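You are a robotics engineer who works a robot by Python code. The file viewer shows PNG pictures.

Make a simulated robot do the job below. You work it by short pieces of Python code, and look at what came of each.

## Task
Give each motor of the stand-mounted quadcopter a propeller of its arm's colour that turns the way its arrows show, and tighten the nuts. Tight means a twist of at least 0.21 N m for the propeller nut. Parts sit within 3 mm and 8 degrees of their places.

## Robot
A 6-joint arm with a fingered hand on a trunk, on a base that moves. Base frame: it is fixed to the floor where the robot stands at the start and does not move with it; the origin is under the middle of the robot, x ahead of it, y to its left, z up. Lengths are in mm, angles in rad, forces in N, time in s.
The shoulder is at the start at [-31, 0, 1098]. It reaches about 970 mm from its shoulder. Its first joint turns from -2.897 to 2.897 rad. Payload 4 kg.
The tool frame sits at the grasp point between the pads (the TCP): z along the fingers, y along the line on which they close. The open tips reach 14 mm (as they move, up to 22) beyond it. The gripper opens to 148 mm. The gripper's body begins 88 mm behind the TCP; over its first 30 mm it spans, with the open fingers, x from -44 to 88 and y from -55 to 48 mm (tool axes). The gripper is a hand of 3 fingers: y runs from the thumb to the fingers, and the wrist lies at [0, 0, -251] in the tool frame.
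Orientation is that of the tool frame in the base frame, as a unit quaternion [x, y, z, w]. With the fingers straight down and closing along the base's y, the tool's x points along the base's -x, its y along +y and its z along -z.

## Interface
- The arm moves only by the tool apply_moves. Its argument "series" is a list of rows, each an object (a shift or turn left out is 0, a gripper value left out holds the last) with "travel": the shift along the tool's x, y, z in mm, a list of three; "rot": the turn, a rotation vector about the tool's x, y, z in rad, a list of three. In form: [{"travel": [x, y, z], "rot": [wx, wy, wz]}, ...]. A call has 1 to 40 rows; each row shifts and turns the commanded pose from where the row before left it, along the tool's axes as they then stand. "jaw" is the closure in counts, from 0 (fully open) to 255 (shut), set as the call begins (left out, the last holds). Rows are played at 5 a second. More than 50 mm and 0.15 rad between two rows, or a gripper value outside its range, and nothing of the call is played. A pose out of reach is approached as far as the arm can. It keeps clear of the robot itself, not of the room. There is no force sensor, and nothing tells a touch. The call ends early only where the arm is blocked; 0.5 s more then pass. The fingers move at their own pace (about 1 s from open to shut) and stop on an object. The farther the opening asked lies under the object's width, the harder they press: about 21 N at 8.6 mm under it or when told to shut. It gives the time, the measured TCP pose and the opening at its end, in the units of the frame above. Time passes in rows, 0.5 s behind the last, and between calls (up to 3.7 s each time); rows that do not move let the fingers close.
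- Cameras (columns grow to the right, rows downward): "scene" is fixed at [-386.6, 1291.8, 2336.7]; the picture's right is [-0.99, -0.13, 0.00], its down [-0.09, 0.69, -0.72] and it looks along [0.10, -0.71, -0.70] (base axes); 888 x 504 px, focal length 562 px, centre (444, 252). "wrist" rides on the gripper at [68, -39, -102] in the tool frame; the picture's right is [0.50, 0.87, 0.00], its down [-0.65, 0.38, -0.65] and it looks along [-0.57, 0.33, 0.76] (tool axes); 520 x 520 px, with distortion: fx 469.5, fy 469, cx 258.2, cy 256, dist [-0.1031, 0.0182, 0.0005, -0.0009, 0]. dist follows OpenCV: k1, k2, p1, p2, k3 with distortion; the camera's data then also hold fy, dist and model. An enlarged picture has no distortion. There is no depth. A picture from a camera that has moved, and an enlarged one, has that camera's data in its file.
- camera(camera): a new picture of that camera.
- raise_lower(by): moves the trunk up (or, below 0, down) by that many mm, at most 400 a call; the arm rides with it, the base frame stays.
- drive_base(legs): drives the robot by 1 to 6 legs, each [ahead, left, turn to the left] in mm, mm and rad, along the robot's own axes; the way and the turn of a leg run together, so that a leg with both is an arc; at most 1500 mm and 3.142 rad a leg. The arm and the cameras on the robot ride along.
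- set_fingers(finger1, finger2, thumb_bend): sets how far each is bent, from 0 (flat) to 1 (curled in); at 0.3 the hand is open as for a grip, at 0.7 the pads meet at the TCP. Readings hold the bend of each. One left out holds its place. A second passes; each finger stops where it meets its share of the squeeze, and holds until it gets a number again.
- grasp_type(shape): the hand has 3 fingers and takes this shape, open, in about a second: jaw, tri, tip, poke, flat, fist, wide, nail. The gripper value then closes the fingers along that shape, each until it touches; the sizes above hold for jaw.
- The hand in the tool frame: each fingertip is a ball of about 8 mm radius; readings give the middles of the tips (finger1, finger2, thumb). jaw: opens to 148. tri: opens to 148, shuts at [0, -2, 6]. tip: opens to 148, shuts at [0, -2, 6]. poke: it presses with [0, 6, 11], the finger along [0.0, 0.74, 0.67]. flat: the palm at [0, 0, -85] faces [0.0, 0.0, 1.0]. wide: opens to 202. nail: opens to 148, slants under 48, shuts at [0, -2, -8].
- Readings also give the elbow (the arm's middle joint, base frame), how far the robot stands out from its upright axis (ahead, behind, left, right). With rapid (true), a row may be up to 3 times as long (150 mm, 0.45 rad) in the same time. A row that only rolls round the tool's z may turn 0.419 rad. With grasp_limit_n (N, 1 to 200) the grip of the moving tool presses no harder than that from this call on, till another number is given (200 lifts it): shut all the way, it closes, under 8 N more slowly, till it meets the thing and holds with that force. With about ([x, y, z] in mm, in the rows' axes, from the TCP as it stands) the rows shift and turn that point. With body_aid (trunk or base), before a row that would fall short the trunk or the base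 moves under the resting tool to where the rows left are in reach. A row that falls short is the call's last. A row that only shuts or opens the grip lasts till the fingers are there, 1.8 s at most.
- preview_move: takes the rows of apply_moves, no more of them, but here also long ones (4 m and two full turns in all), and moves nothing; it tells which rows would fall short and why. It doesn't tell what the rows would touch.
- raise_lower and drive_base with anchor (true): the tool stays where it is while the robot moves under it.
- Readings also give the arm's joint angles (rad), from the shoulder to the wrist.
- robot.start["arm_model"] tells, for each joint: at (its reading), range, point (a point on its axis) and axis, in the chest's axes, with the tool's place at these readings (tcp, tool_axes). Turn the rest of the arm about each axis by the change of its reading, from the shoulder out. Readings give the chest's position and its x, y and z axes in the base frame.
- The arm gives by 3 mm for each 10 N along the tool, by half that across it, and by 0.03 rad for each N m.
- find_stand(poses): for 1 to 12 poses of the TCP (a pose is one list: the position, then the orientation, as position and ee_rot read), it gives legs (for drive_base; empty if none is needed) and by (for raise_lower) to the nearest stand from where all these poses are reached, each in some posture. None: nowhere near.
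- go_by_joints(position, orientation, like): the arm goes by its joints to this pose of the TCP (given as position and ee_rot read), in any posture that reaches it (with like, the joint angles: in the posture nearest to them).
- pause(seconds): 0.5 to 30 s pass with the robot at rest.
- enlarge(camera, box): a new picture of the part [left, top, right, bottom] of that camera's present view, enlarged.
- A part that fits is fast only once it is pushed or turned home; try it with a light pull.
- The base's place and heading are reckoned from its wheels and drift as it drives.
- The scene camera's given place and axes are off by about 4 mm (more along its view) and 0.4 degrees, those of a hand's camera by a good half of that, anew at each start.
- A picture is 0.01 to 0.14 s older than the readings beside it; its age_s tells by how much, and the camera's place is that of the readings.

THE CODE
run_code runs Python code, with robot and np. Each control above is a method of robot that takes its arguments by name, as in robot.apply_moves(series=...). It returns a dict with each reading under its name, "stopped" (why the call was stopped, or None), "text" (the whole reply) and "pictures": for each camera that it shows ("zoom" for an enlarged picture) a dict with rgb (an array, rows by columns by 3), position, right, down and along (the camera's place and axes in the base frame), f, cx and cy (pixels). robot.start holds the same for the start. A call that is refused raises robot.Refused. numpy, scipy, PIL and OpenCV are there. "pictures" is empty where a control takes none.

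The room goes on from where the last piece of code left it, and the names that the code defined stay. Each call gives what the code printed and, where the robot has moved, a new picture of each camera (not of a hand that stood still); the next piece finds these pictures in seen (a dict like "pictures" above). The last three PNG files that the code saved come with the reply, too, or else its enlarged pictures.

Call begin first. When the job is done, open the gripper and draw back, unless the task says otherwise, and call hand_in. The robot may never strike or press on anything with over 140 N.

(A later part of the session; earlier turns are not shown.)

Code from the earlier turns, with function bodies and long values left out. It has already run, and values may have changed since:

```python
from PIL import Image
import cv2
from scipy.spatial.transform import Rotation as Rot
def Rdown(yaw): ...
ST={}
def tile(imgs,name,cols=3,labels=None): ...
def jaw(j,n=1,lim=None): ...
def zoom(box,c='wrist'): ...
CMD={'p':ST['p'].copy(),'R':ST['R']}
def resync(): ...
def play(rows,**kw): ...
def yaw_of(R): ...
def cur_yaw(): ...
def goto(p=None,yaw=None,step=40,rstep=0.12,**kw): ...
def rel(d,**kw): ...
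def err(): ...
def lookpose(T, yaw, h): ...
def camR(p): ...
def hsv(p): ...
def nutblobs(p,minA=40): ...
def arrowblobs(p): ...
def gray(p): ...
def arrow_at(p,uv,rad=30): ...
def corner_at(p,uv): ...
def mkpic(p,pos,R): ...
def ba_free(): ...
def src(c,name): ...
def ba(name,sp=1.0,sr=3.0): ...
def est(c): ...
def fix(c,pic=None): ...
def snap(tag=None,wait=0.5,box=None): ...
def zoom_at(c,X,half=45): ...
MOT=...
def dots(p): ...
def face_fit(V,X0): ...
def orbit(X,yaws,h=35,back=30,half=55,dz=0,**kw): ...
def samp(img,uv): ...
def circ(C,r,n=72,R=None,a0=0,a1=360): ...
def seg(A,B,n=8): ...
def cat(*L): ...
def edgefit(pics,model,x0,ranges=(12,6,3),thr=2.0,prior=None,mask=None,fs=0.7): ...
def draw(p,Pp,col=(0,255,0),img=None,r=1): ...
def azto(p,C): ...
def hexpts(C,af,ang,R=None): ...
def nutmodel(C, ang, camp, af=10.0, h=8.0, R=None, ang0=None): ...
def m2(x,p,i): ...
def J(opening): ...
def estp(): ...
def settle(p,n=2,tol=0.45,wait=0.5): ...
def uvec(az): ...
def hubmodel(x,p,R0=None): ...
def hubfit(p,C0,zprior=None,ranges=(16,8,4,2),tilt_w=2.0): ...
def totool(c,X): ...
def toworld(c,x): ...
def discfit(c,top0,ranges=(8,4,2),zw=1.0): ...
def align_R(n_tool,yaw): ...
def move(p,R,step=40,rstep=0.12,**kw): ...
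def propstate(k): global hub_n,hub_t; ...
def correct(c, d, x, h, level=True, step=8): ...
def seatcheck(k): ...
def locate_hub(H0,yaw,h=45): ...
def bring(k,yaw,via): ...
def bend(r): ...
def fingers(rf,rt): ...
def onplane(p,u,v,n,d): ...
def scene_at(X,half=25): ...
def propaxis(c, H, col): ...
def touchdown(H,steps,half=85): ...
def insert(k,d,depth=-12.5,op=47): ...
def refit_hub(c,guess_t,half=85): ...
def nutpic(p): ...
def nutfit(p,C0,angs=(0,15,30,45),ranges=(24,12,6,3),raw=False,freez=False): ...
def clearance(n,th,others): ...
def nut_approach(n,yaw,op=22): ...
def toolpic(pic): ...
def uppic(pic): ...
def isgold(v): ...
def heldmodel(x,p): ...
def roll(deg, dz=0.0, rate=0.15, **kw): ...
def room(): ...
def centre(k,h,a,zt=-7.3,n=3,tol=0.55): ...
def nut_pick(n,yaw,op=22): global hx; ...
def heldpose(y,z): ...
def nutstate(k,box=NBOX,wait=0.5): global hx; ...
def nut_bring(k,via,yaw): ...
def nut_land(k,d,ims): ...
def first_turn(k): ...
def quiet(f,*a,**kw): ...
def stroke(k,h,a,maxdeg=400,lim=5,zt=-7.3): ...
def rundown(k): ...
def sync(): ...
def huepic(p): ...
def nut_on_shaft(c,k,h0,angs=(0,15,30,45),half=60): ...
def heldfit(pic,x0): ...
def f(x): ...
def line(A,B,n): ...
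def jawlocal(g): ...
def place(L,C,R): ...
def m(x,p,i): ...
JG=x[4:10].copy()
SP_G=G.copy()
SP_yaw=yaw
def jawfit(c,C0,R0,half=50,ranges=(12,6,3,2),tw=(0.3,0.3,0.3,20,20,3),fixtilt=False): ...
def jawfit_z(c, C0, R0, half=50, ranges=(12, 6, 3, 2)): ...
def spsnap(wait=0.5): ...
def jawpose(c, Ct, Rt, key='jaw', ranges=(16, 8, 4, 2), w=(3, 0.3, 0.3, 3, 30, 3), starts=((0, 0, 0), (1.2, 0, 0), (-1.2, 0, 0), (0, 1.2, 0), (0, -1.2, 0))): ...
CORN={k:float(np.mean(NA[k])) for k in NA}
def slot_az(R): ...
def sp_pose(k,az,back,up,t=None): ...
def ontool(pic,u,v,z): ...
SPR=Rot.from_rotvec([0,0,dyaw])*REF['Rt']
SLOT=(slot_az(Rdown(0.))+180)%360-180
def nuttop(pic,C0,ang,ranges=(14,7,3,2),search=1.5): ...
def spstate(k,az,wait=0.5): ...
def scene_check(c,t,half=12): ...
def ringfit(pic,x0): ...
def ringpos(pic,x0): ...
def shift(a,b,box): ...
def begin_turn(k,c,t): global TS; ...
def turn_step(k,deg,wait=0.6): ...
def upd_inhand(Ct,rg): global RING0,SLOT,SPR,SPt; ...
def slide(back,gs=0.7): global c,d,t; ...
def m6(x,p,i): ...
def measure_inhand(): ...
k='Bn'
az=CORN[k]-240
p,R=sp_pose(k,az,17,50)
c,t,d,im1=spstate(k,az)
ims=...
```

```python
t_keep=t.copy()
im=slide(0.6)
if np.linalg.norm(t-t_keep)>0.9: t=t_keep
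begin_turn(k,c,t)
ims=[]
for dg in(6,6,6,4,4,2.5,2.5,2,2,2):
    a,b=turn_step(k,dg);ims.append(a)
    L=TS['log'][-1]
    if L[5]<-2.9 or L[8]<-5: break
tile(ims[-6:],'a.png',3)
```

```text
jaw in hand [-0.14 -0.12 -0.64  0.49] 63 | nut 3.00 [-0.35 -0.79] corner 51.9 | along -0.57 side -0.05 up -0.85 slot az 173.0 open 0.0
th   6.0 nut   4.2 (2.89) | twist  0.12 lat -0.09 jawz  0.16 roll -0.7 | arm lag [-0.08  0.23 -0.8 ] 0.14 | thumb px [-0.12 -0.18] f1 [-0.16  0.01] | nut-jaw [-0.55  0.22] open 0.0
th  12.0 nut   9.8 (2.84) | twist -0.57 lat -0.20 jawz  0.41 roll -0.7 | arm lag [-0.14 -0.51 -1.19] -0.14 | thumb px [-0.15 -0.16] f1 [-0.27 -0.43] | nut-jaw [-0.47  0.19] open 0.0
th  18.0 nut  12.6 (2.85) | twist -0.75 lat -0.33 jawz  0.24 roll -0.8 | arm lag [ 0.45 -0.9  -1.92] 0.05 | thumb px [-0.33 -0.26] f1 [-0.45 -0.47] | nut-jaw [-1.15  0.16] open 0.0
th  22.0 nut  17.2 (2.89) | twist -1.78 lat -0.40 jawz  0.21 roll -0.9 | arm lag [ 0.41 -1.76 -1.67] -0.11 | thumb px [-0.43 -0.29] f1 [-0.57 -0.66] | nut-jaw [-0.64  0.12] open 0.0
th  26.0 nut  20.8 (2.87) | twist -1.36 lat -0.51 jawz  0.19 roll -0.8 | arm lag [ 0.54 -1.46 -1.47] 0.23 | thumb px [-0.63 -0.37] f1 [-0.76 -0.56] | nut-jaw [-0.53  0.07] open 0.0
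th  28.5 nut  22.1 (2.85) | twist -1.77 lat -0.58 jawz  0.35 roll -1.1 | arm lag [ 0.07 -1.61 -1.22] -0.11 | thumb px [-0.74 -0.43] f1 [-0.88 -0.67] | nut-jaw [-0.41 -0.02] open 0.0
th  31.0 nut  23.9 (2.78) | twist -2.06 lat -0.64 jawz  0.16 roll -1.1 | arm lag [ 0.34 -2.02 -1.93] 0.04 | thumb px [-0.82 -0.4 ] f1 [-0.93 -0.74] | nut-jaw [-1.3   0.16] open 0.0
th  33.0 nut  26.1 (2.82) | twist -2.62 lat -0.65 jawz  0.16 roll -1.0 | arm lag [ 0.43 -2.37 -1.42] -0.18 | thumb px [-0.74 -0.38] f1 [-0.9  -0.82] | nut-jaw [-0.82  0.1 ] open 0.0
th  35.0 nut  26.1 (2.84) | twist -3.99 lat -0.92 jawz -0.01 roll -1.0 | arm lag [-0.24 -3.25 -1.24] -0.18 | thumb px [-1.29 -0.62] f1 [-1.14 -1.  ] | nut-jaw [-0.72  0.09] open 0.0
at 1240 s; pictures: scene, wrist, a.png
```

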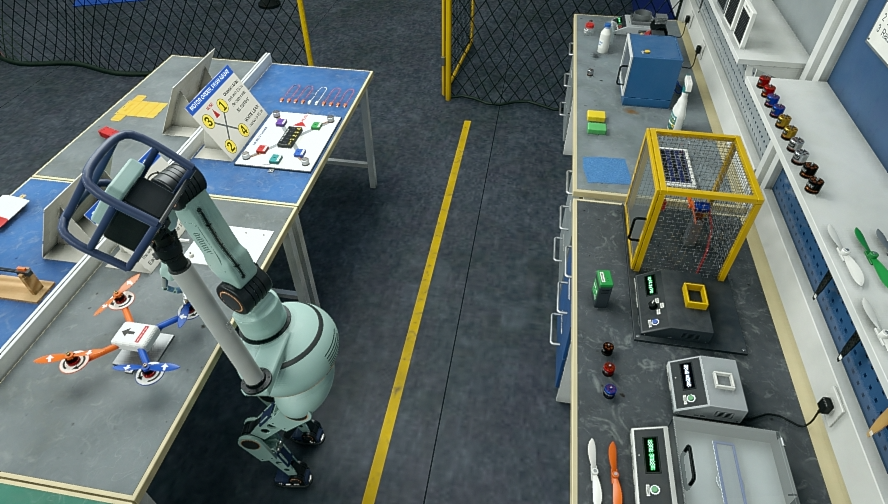

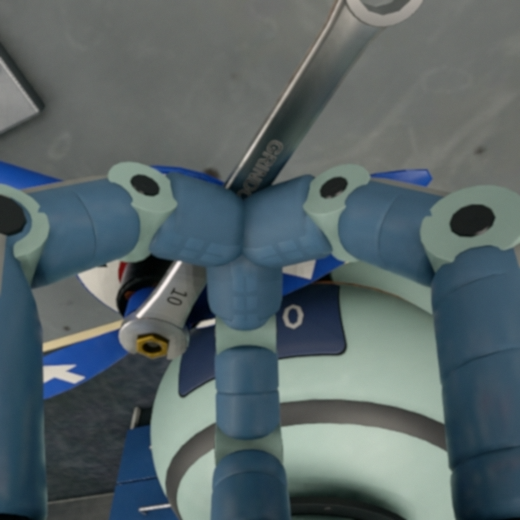

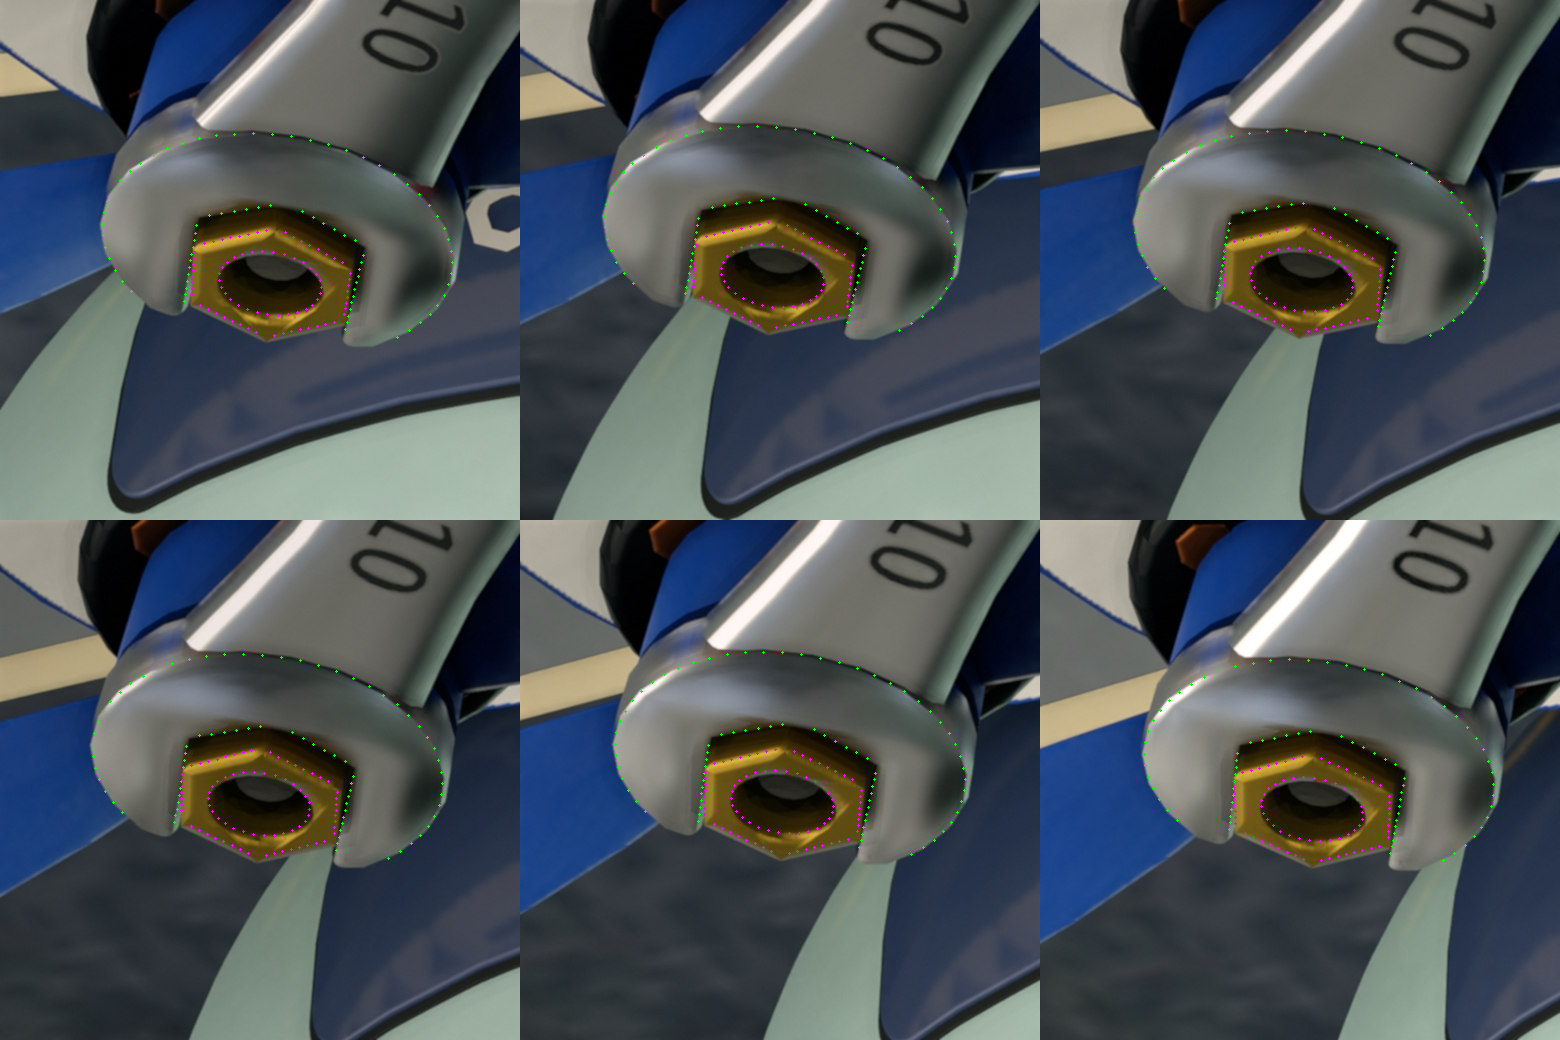

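```python
ims=[]
for dg in(1.3,-3.5,-3):
    a,b=turn_step(k,dg);ims.append(a)
tile(ims,'a.png',3)
```

```text
th  36.3 nut  26.6 (2.91) | twist -4.74 lat -1.73 jawz -0.25 roll -0.9 | arm lag [ 0.1  -3.46 -0.61] 0.13 | thumb px [-3.16 -1.48] f1 [-2.27 -1.32] | nut-jaw [-0.5   0.17] open 0.0
th  32.8 nut  27.4 (2.96) | twist -3.32 lat -2.54 jawz -0.48 roll -0.7 | arm lag [ 0.42 -1.25 -0.08] -0.08 | thumb px [-1.6  -0.68] f1 [-1.38 -0.65] | nut-jaw [-0.24  0.09] open 0.0
th  29.8 nut  25.9 (2.84) | twist -2.02 lat -2.22 jawz  0.12 roll -1.0 | arm lag [ 0.21 -0.63 -1.17] 0.00 | thumb px [-0.22 -0.17] f1 [-0.39 -0.16] | nut-jaw [-0.71  0.05] open 0.0
at 1244 s; pictures: scene, wrist, a.png
```

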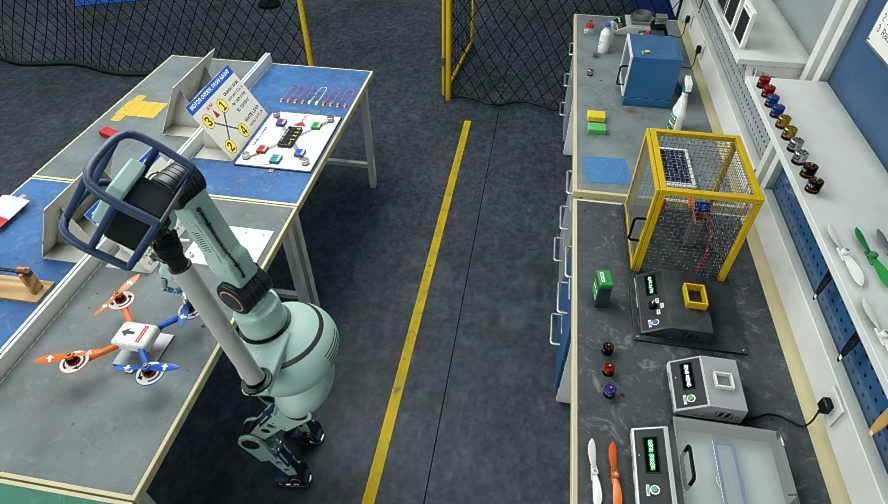

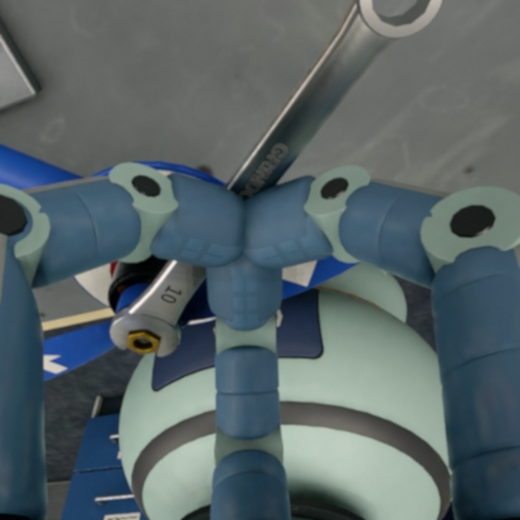

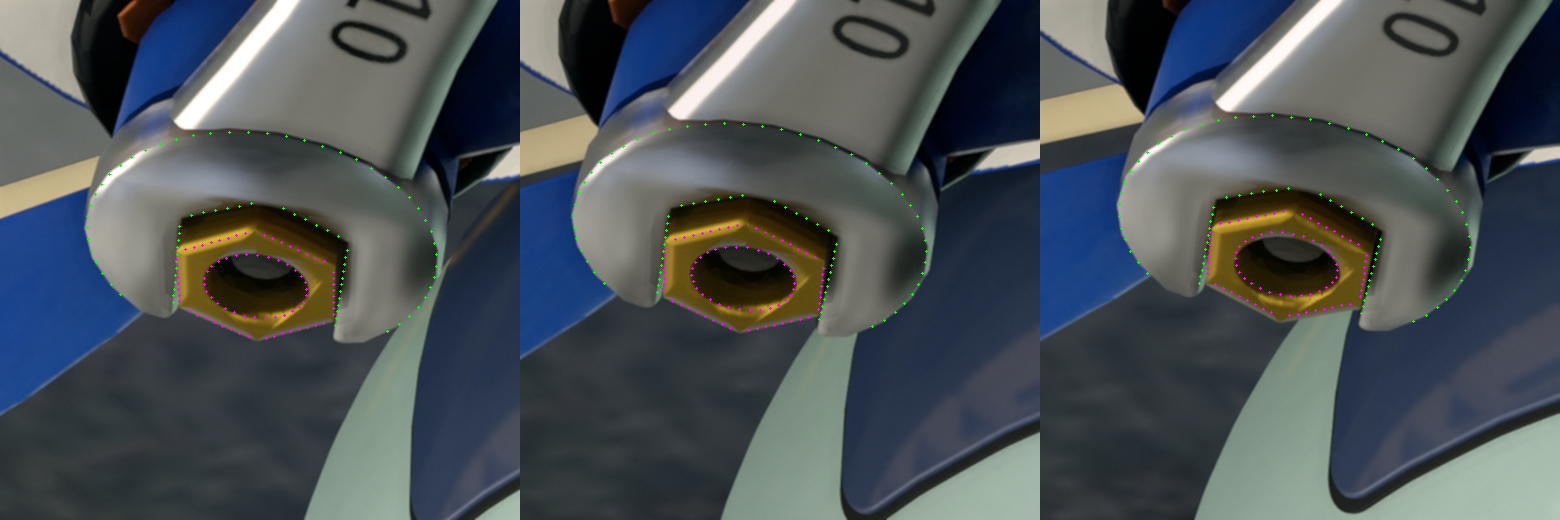

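```python
CORN['Bn']=(53.0-26.5)%60
az=CORN['Bn']-240
rel(-3*uvec(az),step=1.5)
rel(-5*uvec(az),step=1.5)
c,t,d,im1=spstate(k,az)
rel(-10*uvec(az),step=2)
c,t,d,im2=spstate(k,az)
rel([0,0,8],step=4);rel([0,0,55],step=12)
Ct,rg,ims=measure_inhand()
tile([im1,im2]+ims,'a.png',2)
print(SP_G,SP_yaw)
```

```text
jaw in hand [-0.72 -0.84 -0.78 -0.19] 55 | nut 3.07 [ 0.27 -0.43] corner 25.7 | along -7.95 side 0.48 up 1.22 slot az 143.2 open 0.0
jaw in hand [-0.   -0.86 -0.36 -1.17] 57 | nut 3.15 [-0.02 -0.65] corner 25.7 | along -17.97 side 0.31 up 1.18 slot az 143.2 open 0.0
in hand [ 0.6  -0.01 -1.44] [-0.79 -1.08] 67 ring [ 0.08 -1.7 ] 0.0 [[5.7, 0.7, -7.4], [-5.4, 0.5, -8.2], [-0.6, -10.4, -8.9]]
[1048.78  259.73  818.8 ] -96.85296191752032
at 1251 s; pictures: scene, wrist, a.png
```

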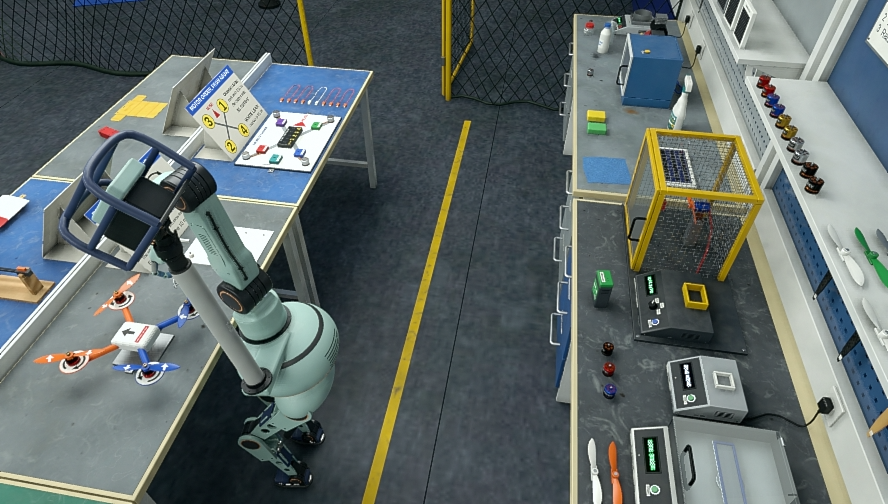

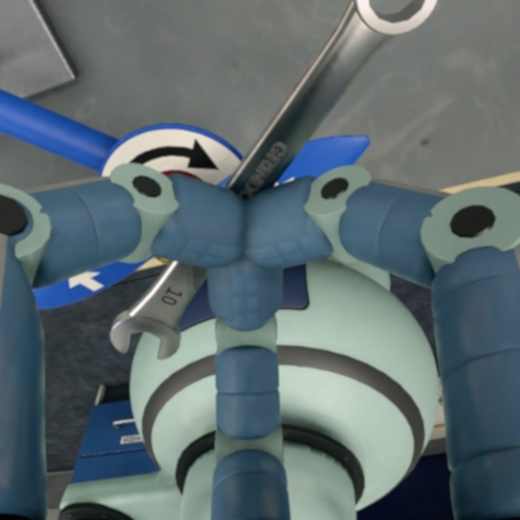

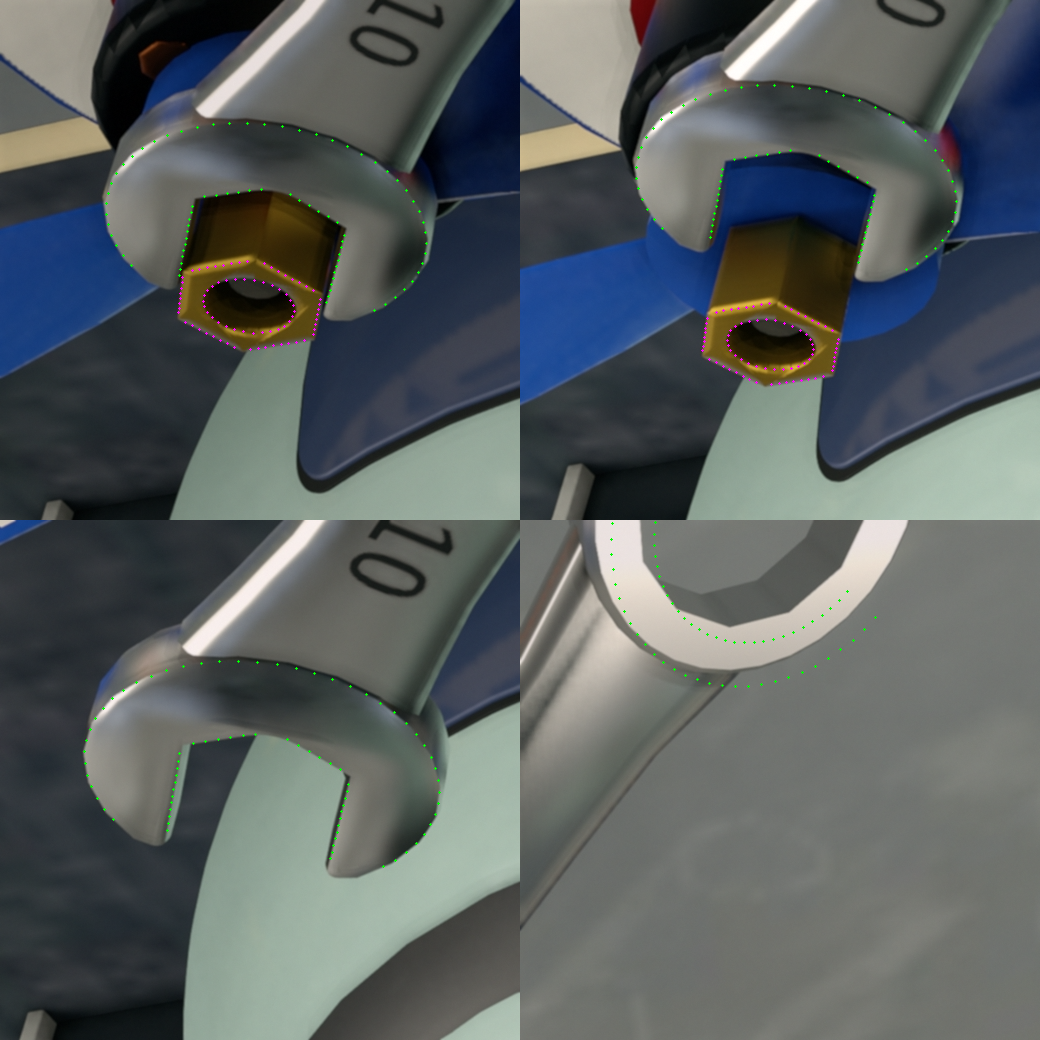

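```python
SPt=Ct.copy();sync()
yw=-95.7;Rp=Rdown(np.radians(yw))
pp=np.array([1038.3,205.6,0])-Rp.apply(SPt);pp[2]=819.4;print(pp,cur_yaw())
goto([CMD['p'][0],CMD['p'][1],1010],step=10)
goto([800,230,1010],-150,step=20,rstep=0.07)
goto([pp[0],pp[1],1010],yw,step=20,rstep=0.07)
goto([pp[0],pp[1],900],yw,step=15)
print(ST['r']['position'],ST['r']['joint angles'],ST['r']['stopped'],ST['r']['elbow'])
```

```text
[1052.98  259.93  819.4 ] -229.43446118341376
[1055.0, 257.1, 902.2] [0.01, 0.974, 0.0, 0.761, -0.003, 1.251, 0.108] None [713.5, 258.2, 1223.7]
at 1261 s; pictures: scene, wrist
```

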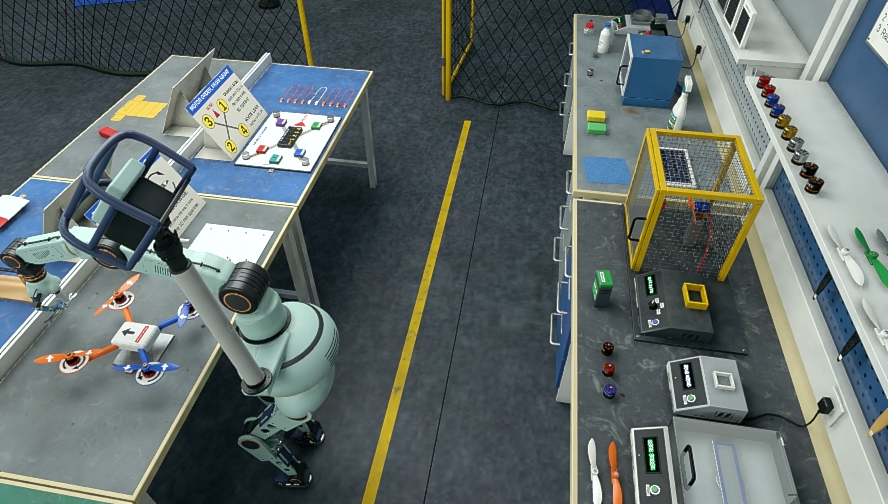

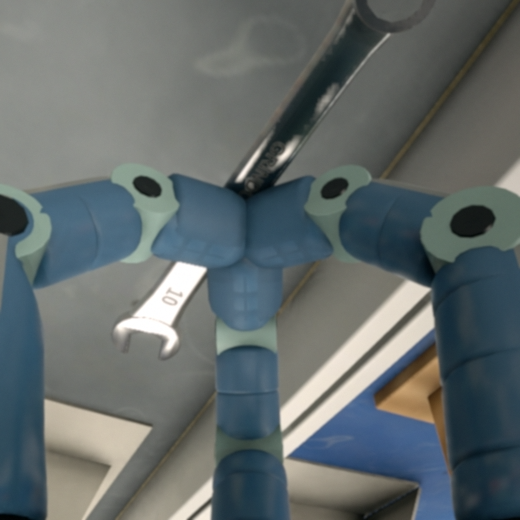

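```python
robot.pause(seconds=0.5);sync()
goto([1050,259.8,850],yw,step=10)
goto([1050,259.8,826],yw,step=4)
c=snap(wait=0.6);print(c['est'][0],ST['r']['fingertips'],ST['r']['joint angles'])
for i in range(4):
    z=c['est'][0][2]
    if z<820.0: break
    rel([0,0,-min(3,z-819.5)],step=1)
    c=snap(wait=0.6);print(c['est'][0],CMD['p'],ST['r']['fingertips'])
zj=zoom_at(c,toworld(c,SPt),60);zr=zoom([330,0,460,130])
tile([c['pic']['rgb'],zj['rgb'],zr['rgb']],'a.png',3)
```

```text
[1051.4   260.69  826.64] [[5.7, 0.7, -7.4], [-5.4, 0.5, -8.2], [-0.6, -10.4, -8.9]] [0.007, 1.059, 0.0, 0.806, 0.005, 1.121, 0.098]
[1051.85  260.82  824.14] [1050.   259.8  823. ] [[5.7, 0.7, -7.4], [-5.4, 0.5, -8.2], [-0.6, -10.4, -8.9]]
[1051.39  260.88  820.69] [1050.   259.8  820. ] [[5.7, 0.7, -7.4], [-5.4, 0.5, -8.2], [-0.6, -10.4, -8.9]]
[1049.86  260.97  820.21] [1050.    259.8   818.81] [[5.7, 0.7, -7.4], [-5.4, 0.5, -8.2], [-0.6, -10.4, -8.9]]
[1049.51  260.97  819.99] [1050.   259.8  818.1] [[5.7, 0.7, -7.4], [-5.4, 0.5, -8.2], [-0.6, -10.4, -8.9]]
at 1271 s; pictures: scene, wrist, a.png
```

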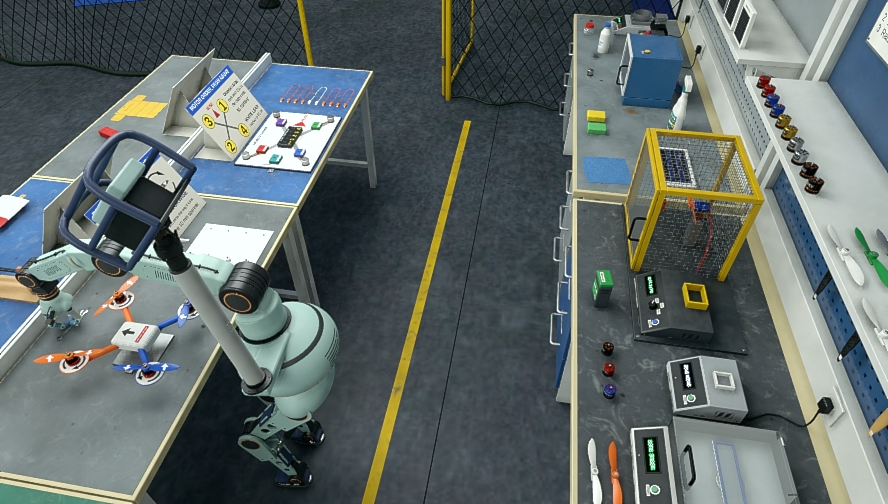

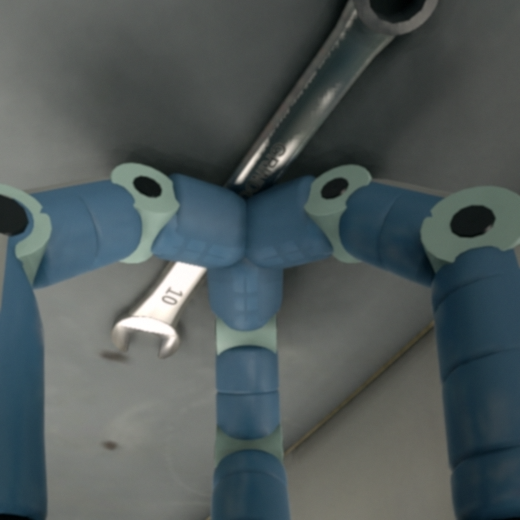

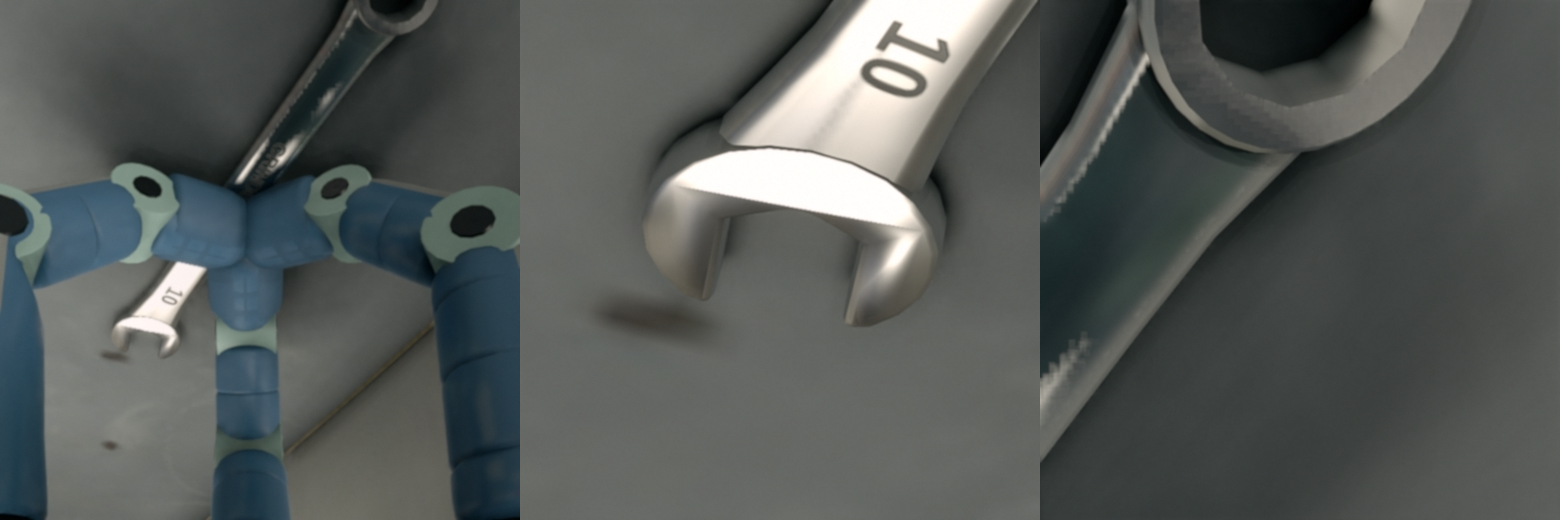

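```python
print(J(28))
rel([0,0,1.0],step=1)
jaw(J(14),2);jaw(J(30),3)
c=snap(wait=0.5);print(c['est'][0],ST['r']['fingertips'],ST['r']['opening'])
a=c['pic']['rgb']
rel([0,0,10],step=3)
c=snap(wait=0.5);b=c['pic']['rgb']
tile([a,b],'a.png',2)
```

```text
207
[1049.43  260.49  820.49] [[19.9, 12.3, -7.7], [-19.9, 10.8, -7.8], [0.0, -22.0, -7.8]] 29.2
at 1276 s; pictures: scene, wrist, a.png
```

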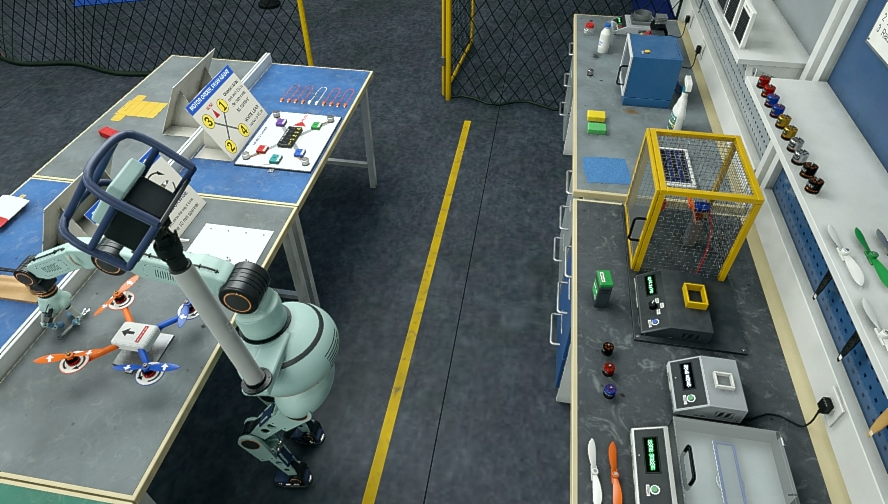

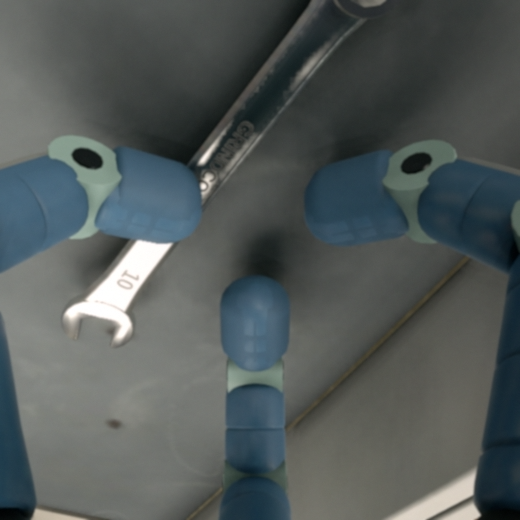

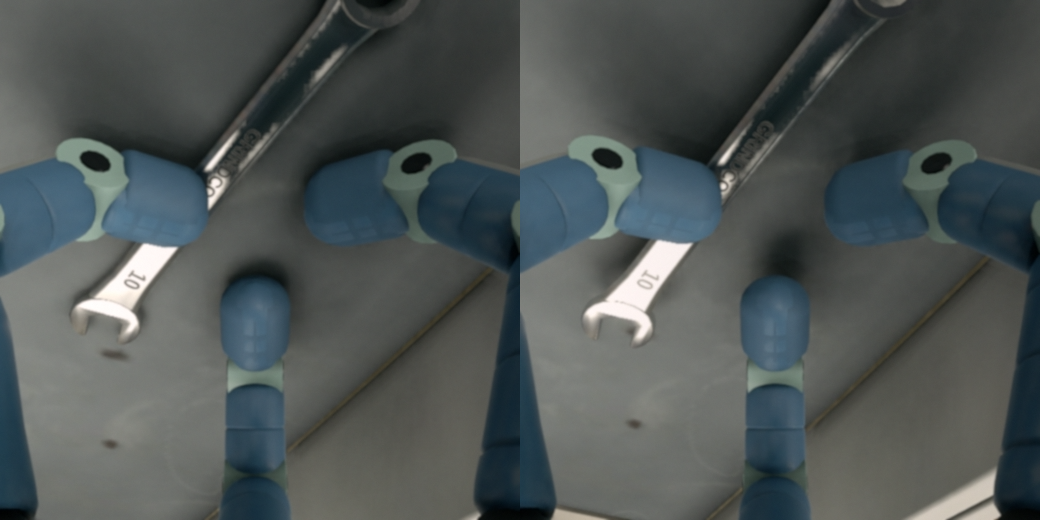

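```python
rel([0,0,-9.5],step=2.5)
c=snap(wait=0.6);print(c['est'][0],CMD['p'],ST['r']['fingertips'],ST['r']['bend'])
z1=zoom([120,110,300,290]);zs=scene_at(np.array([1040,260,822.]),40)
tile([c['pic']['rgb'],z1['rgb'],zs['rgb']],'a.png',3)
```

```text
[1050.21  260.6   821.71] [1050.   259.8  819.6] [[19.9, 12.3, -7.7], [-19.9, 10.8, -7.8], [-0.1, -23.1, -7.8]] [0.67, 0.67, 0.55]
at 1278 s; pictures: scene, wrist
```

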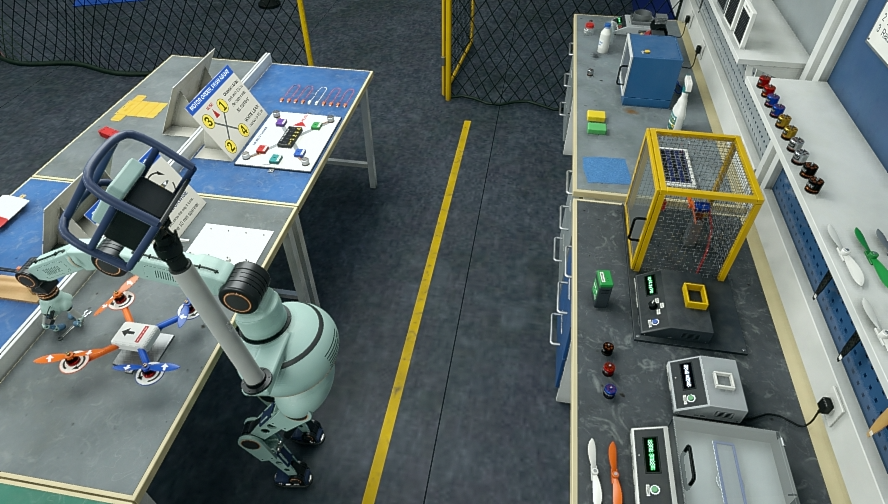

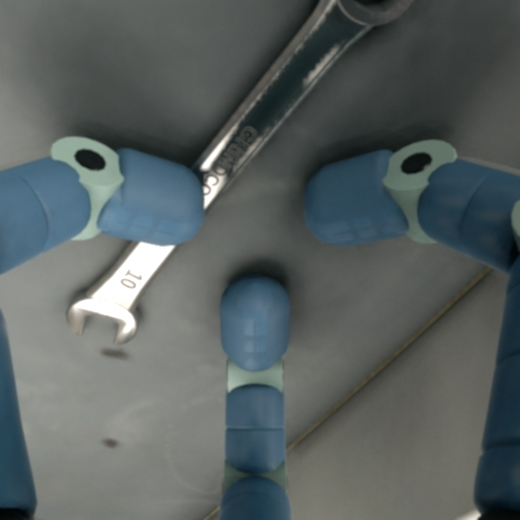

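View /a.png

```text
The path /a.png does not exist. Please provide a valid path.
```

```python
import os;print(os.getcwd(),zs['rgb'].shape)
tile([z1['rgb'],cv2.resize(np.array(zs['rgb']),(888,504))],'b.png',2) if False else None
Image.fromarray(np.array(z1['rgb'])).save('b.png');Image.fromarray(np.array(zs['rgb'])).save('c.png')
```

```text
/workdir/runs/start0 (504, 888, 3)
at 1278 s; pictures: b.png, c.png
```

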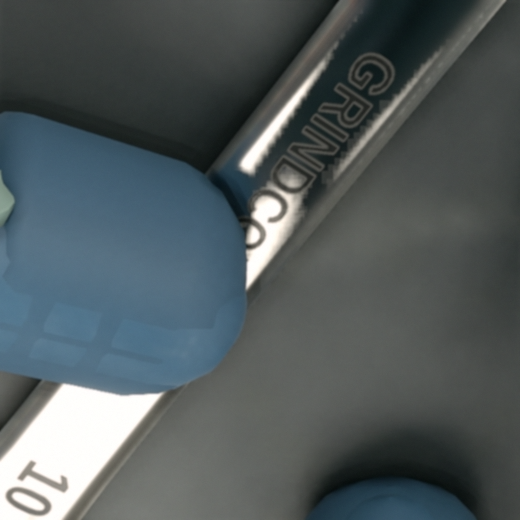

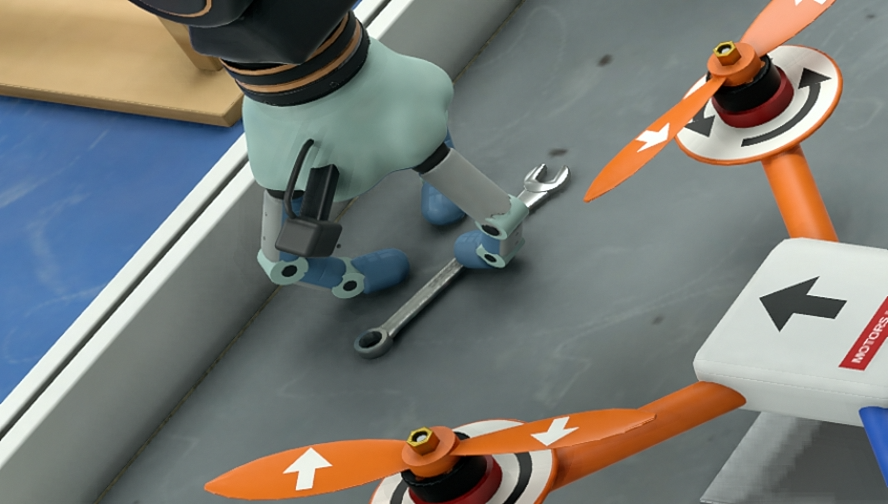

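```python
def sp_where(c):
    L=jawlocal(JG);best=None
    th=np.array(ST['r']['fingertips'][2]);g=np.array([-55.5,th[1]+1.5,-3.8])
    z=zoom_at(c,toworld(c,g),80);p=toolpic(z)
    def m6(x,p,i): return place(L,g+[0,x[0],x[1]],Rot.from_rotvec([x[2],0,x[3]])*SPR)
    for dy in(-4,-2,0,2,4,7,10):
      for dz in(-1.5,1.5):
        x,info=edgefit([p],m6,np.r_[dy,dz,0,0.],ranges=(10,6,3,2),thr=3,fs=1.2)
        if best is None or info['inl']>best[1]['inl']: best=(x,info)
    x,info=best;Ct=g+[0,x[0],x[1]];print('jaw tool',Ct,'world',toworld(c,Ct),np.degrees(x[2:]),info['inl'],'thumb',th,'tcp',c['est'][0],ST['r']['opening'])
    return draw(p,m6(x,p,0)[0])
ims=[sp_where(c)]
rel([0,0,-0.8],step=1)
jaw(J(44),3)
c=snap(wait=0.5);ims.append(sp_where(c));ims.append(c['pic']['rgb'])
tile(ims,'a.png',3);print(ST['r']['fingertips'],ST['r']['bend'])
```

```text
jaw tool [-55.5  -24.11  -3.1 ] world [1020.84  207.69  824.59] [-1.1   2.77] 51 thumb [ -0.1 -23.1  -7.8] tcp [1050.21  260.6   821.71] 30.0
jaw tool [-55.5  -24.51  -3.5 ] world [1020.64  207.83  824.03] [-0.22  4.3 ] 45 thumb [  0.5 -30.3  -8.3] tcp [1050.41  260.71  820.77] 46.0
[[26.3, 14.7, -8.4], [-24.7, 14.6, -7.9], [0.5, -30.3, -8.3]] [0.62, 0.62, 0.51]
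at 1280 s; pictures: scene, wrist, a.png
```

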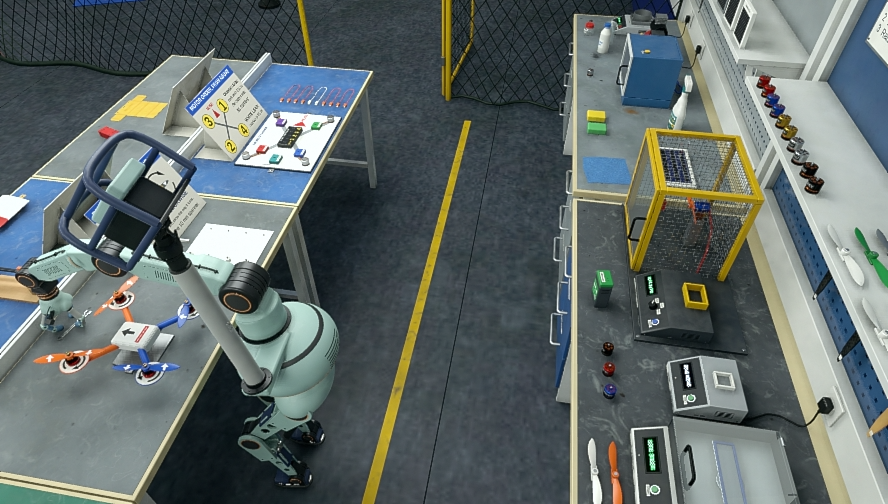

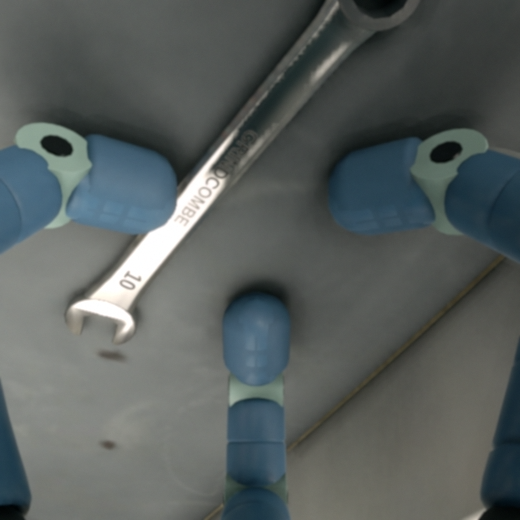

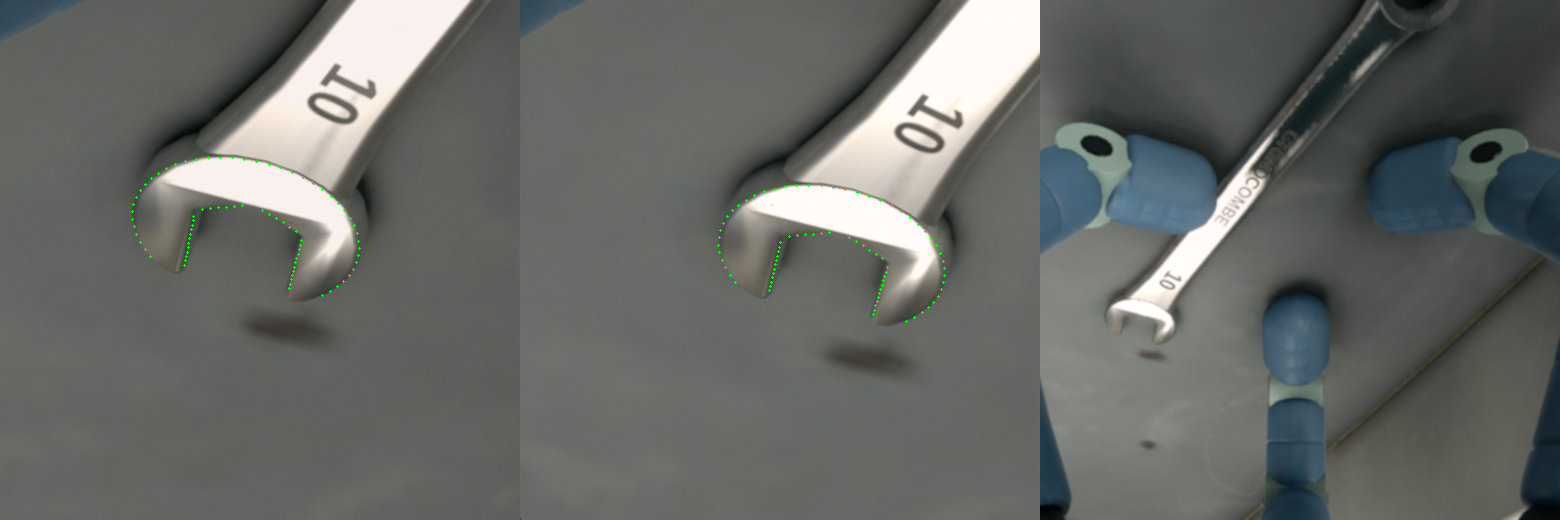

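```python
rel(-11*uvec(yw+90),step=2)
c=snap(wait=0.5);a=c['pic']['rgb'];print(c['est'][0],ST['r']['fingertips'])
def jaw_world(c,g):
    L=jawlocal(JG);best=None;g=totool(c,np.array(g));z=zoom_at(c,toworld(c,g),70);p=toolpic(z)
    def m6(x,p,i): return place(L,g+[x[0],x[1],0],Rot.from_rotvec([0,0,x[2]])*SPR)
    for dy in(-6,-3,0,3):
      for dx in(-3,0,3):
        x,info=edgefit([p],m6,np.r_[dx,dy,0.05],ranges=(10,6,3,2),thr=3,fs=1.2)
        if best is None or info['inl']>best[1]['inl']: best=(x,info)
    x,info=best;W=toworld(c,g+[x[0],x[1],0]);print('jaw world',W,np.degrees(x[2]),info['inl']);return W,draw(p,m6(x,p,0)[0])
W,i1=jaw_world(c,[1020.6,207.8,824.0])
rel([0,0,4],step=2)
c=snap(wait=0.5);W2,i2=jaw_world(c,W)
tile([a,c['pic']['rgb'],i1,i2],'a.png',2);print(c['est'][0])
```

```text
[1039.82  261.44  819.74] [[26.3, 14.7, -8.4], [-25.9, 15.1, -7.9], [0.5, -30.3, -8.3]]
jaw world [1021.3   208.39  824.  ] 3.6229140751491866 56
jaw world [1020.93  208.09  824.  ] 3.6384638786910566 56
[1039.38  262.25  823.82]
at 1283 s; pictures: scene, wrist, a.png
```

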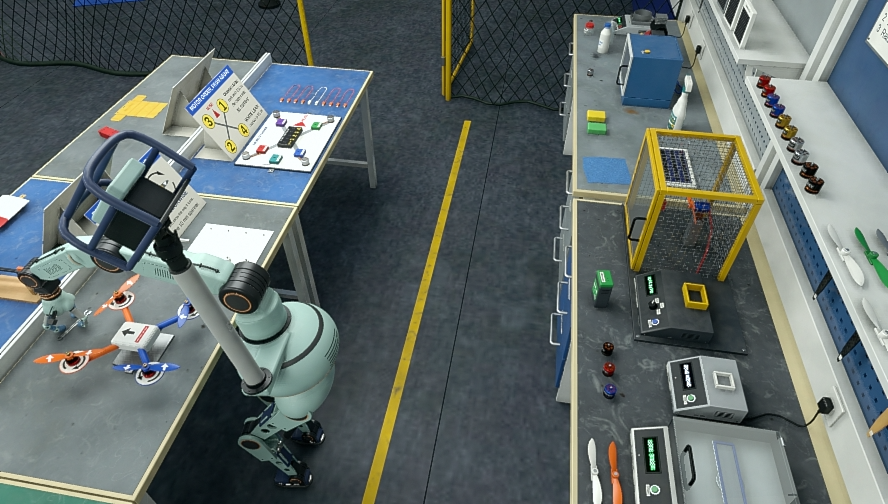

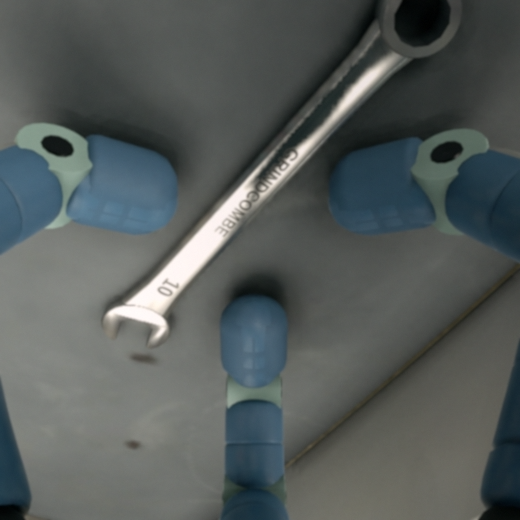

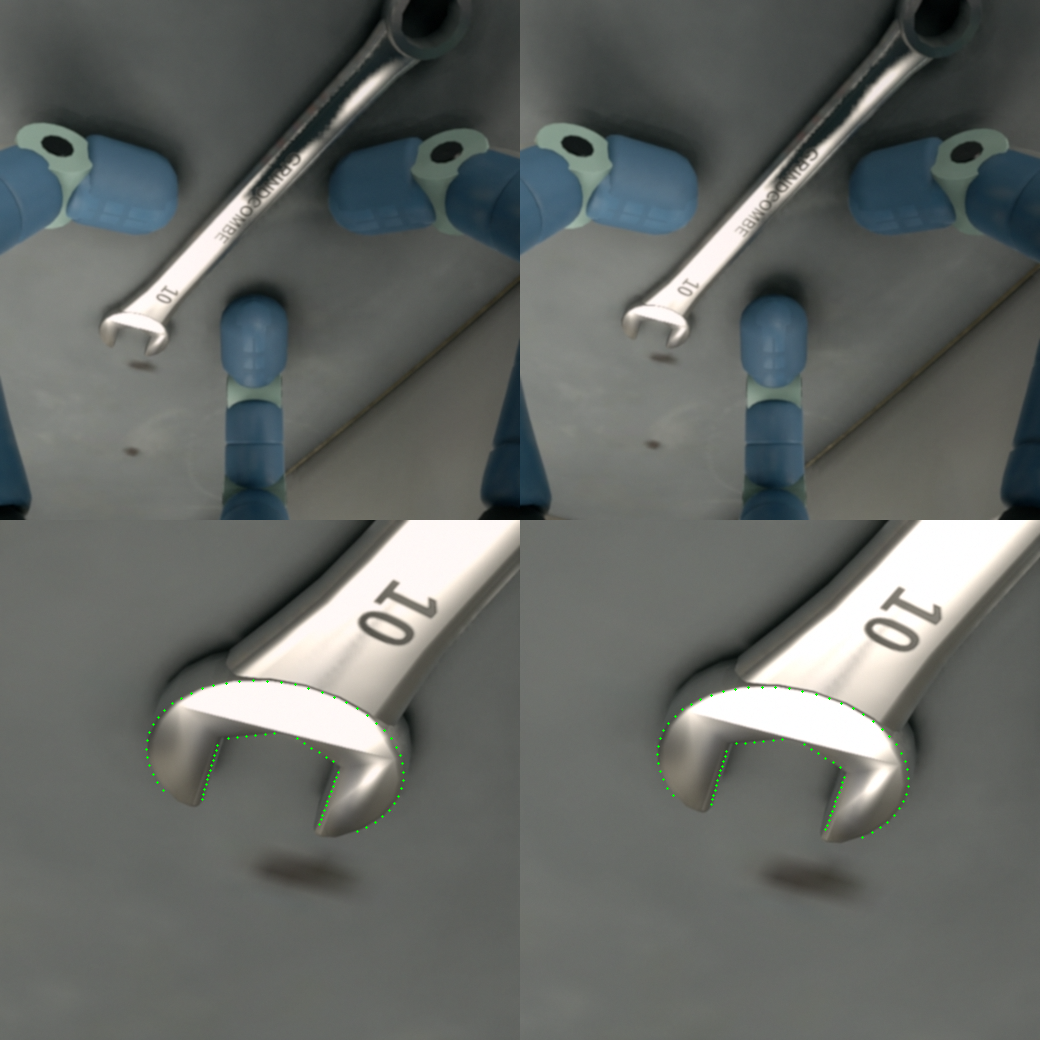

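```python
rel([0,0,20],step=5);goto([1030,262,1030],step=20)
jaw(0,4);robot.pause(seconds=0.5);sync()
ims=[];FIN={}
for k,yaw in(('On',-60),('Of',-60),('Bf',-120),('Bn',-180)):
    p=MOT[k]+[0,0,70]-35*uvec(yaw+30)
    goto([p[0],p[1],1030],yaw,step=25,rstep=0.1);goto(p+[0,0,-15],yaw,step=10)
    c=snap(wait=0.7)
    t,h,corner,img=nut_on_shaft(c,k,2.2,half=44)
    print(k,t-MOT[k],'h %.2f corner %.1f want %.1f'%(h,corner%60,CORN[k]),ST['r']['stopped']);FIN[k]=c
    ims+=[c['pic']['rgb'],img]
    rel([0,0,30],step=15)
tile(ims[0::2],'a.png',2);tile(ims[1::2],'b.png',2)
```

```text
On nut top above shaft 2.60 side -0.02 corner 17.7 {'med': 0.7449408930701681, 'n': 81, 'inl': 49} score 2.14 disc 158 shaft in tool [-29.74  17.7   55.71]
On [-0.04 -0.13  0.18] h 2.60 corner 17.7 want 16.7 None
Of nut top above shaft 2.45 side 0.01 corner 39.5 {'med': 0.5420346669965007, 'n': 81, 'inl': 55} score 2.09 disc 170 shaft in tool [-31.48  18.1   54.86]
Of [-0.2   0.14  0.28] h 2.45 corner 39.5 want 38.6 None
Bf nut top above shaft 2.26 side -0.13 corner 0.5 {'med': 0.5766630950997639, 'n': 81, 'inl': 48} score 2.18 disc 161 shaft in tool [-30.86  17.62  53.5 ]
Bf [-0.69 -0.93  0.15] h 2.26 corner 0.5 want 59.4 None
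Bn nut top above shaft 2.55 side -0.30 corner 26.8 {'med': 0.6831859621548415, 'n': 86, 'inl': 62} score 2.18 disc 162 shaft in tool [-29.45  17.29  55.2 ]
Bn [ 0.06 -0.91 -0.41] h 2.55 corner 26.8 want 26.5 None
at 1310 s; pictures: scene, wrist, a.png, b.png
```

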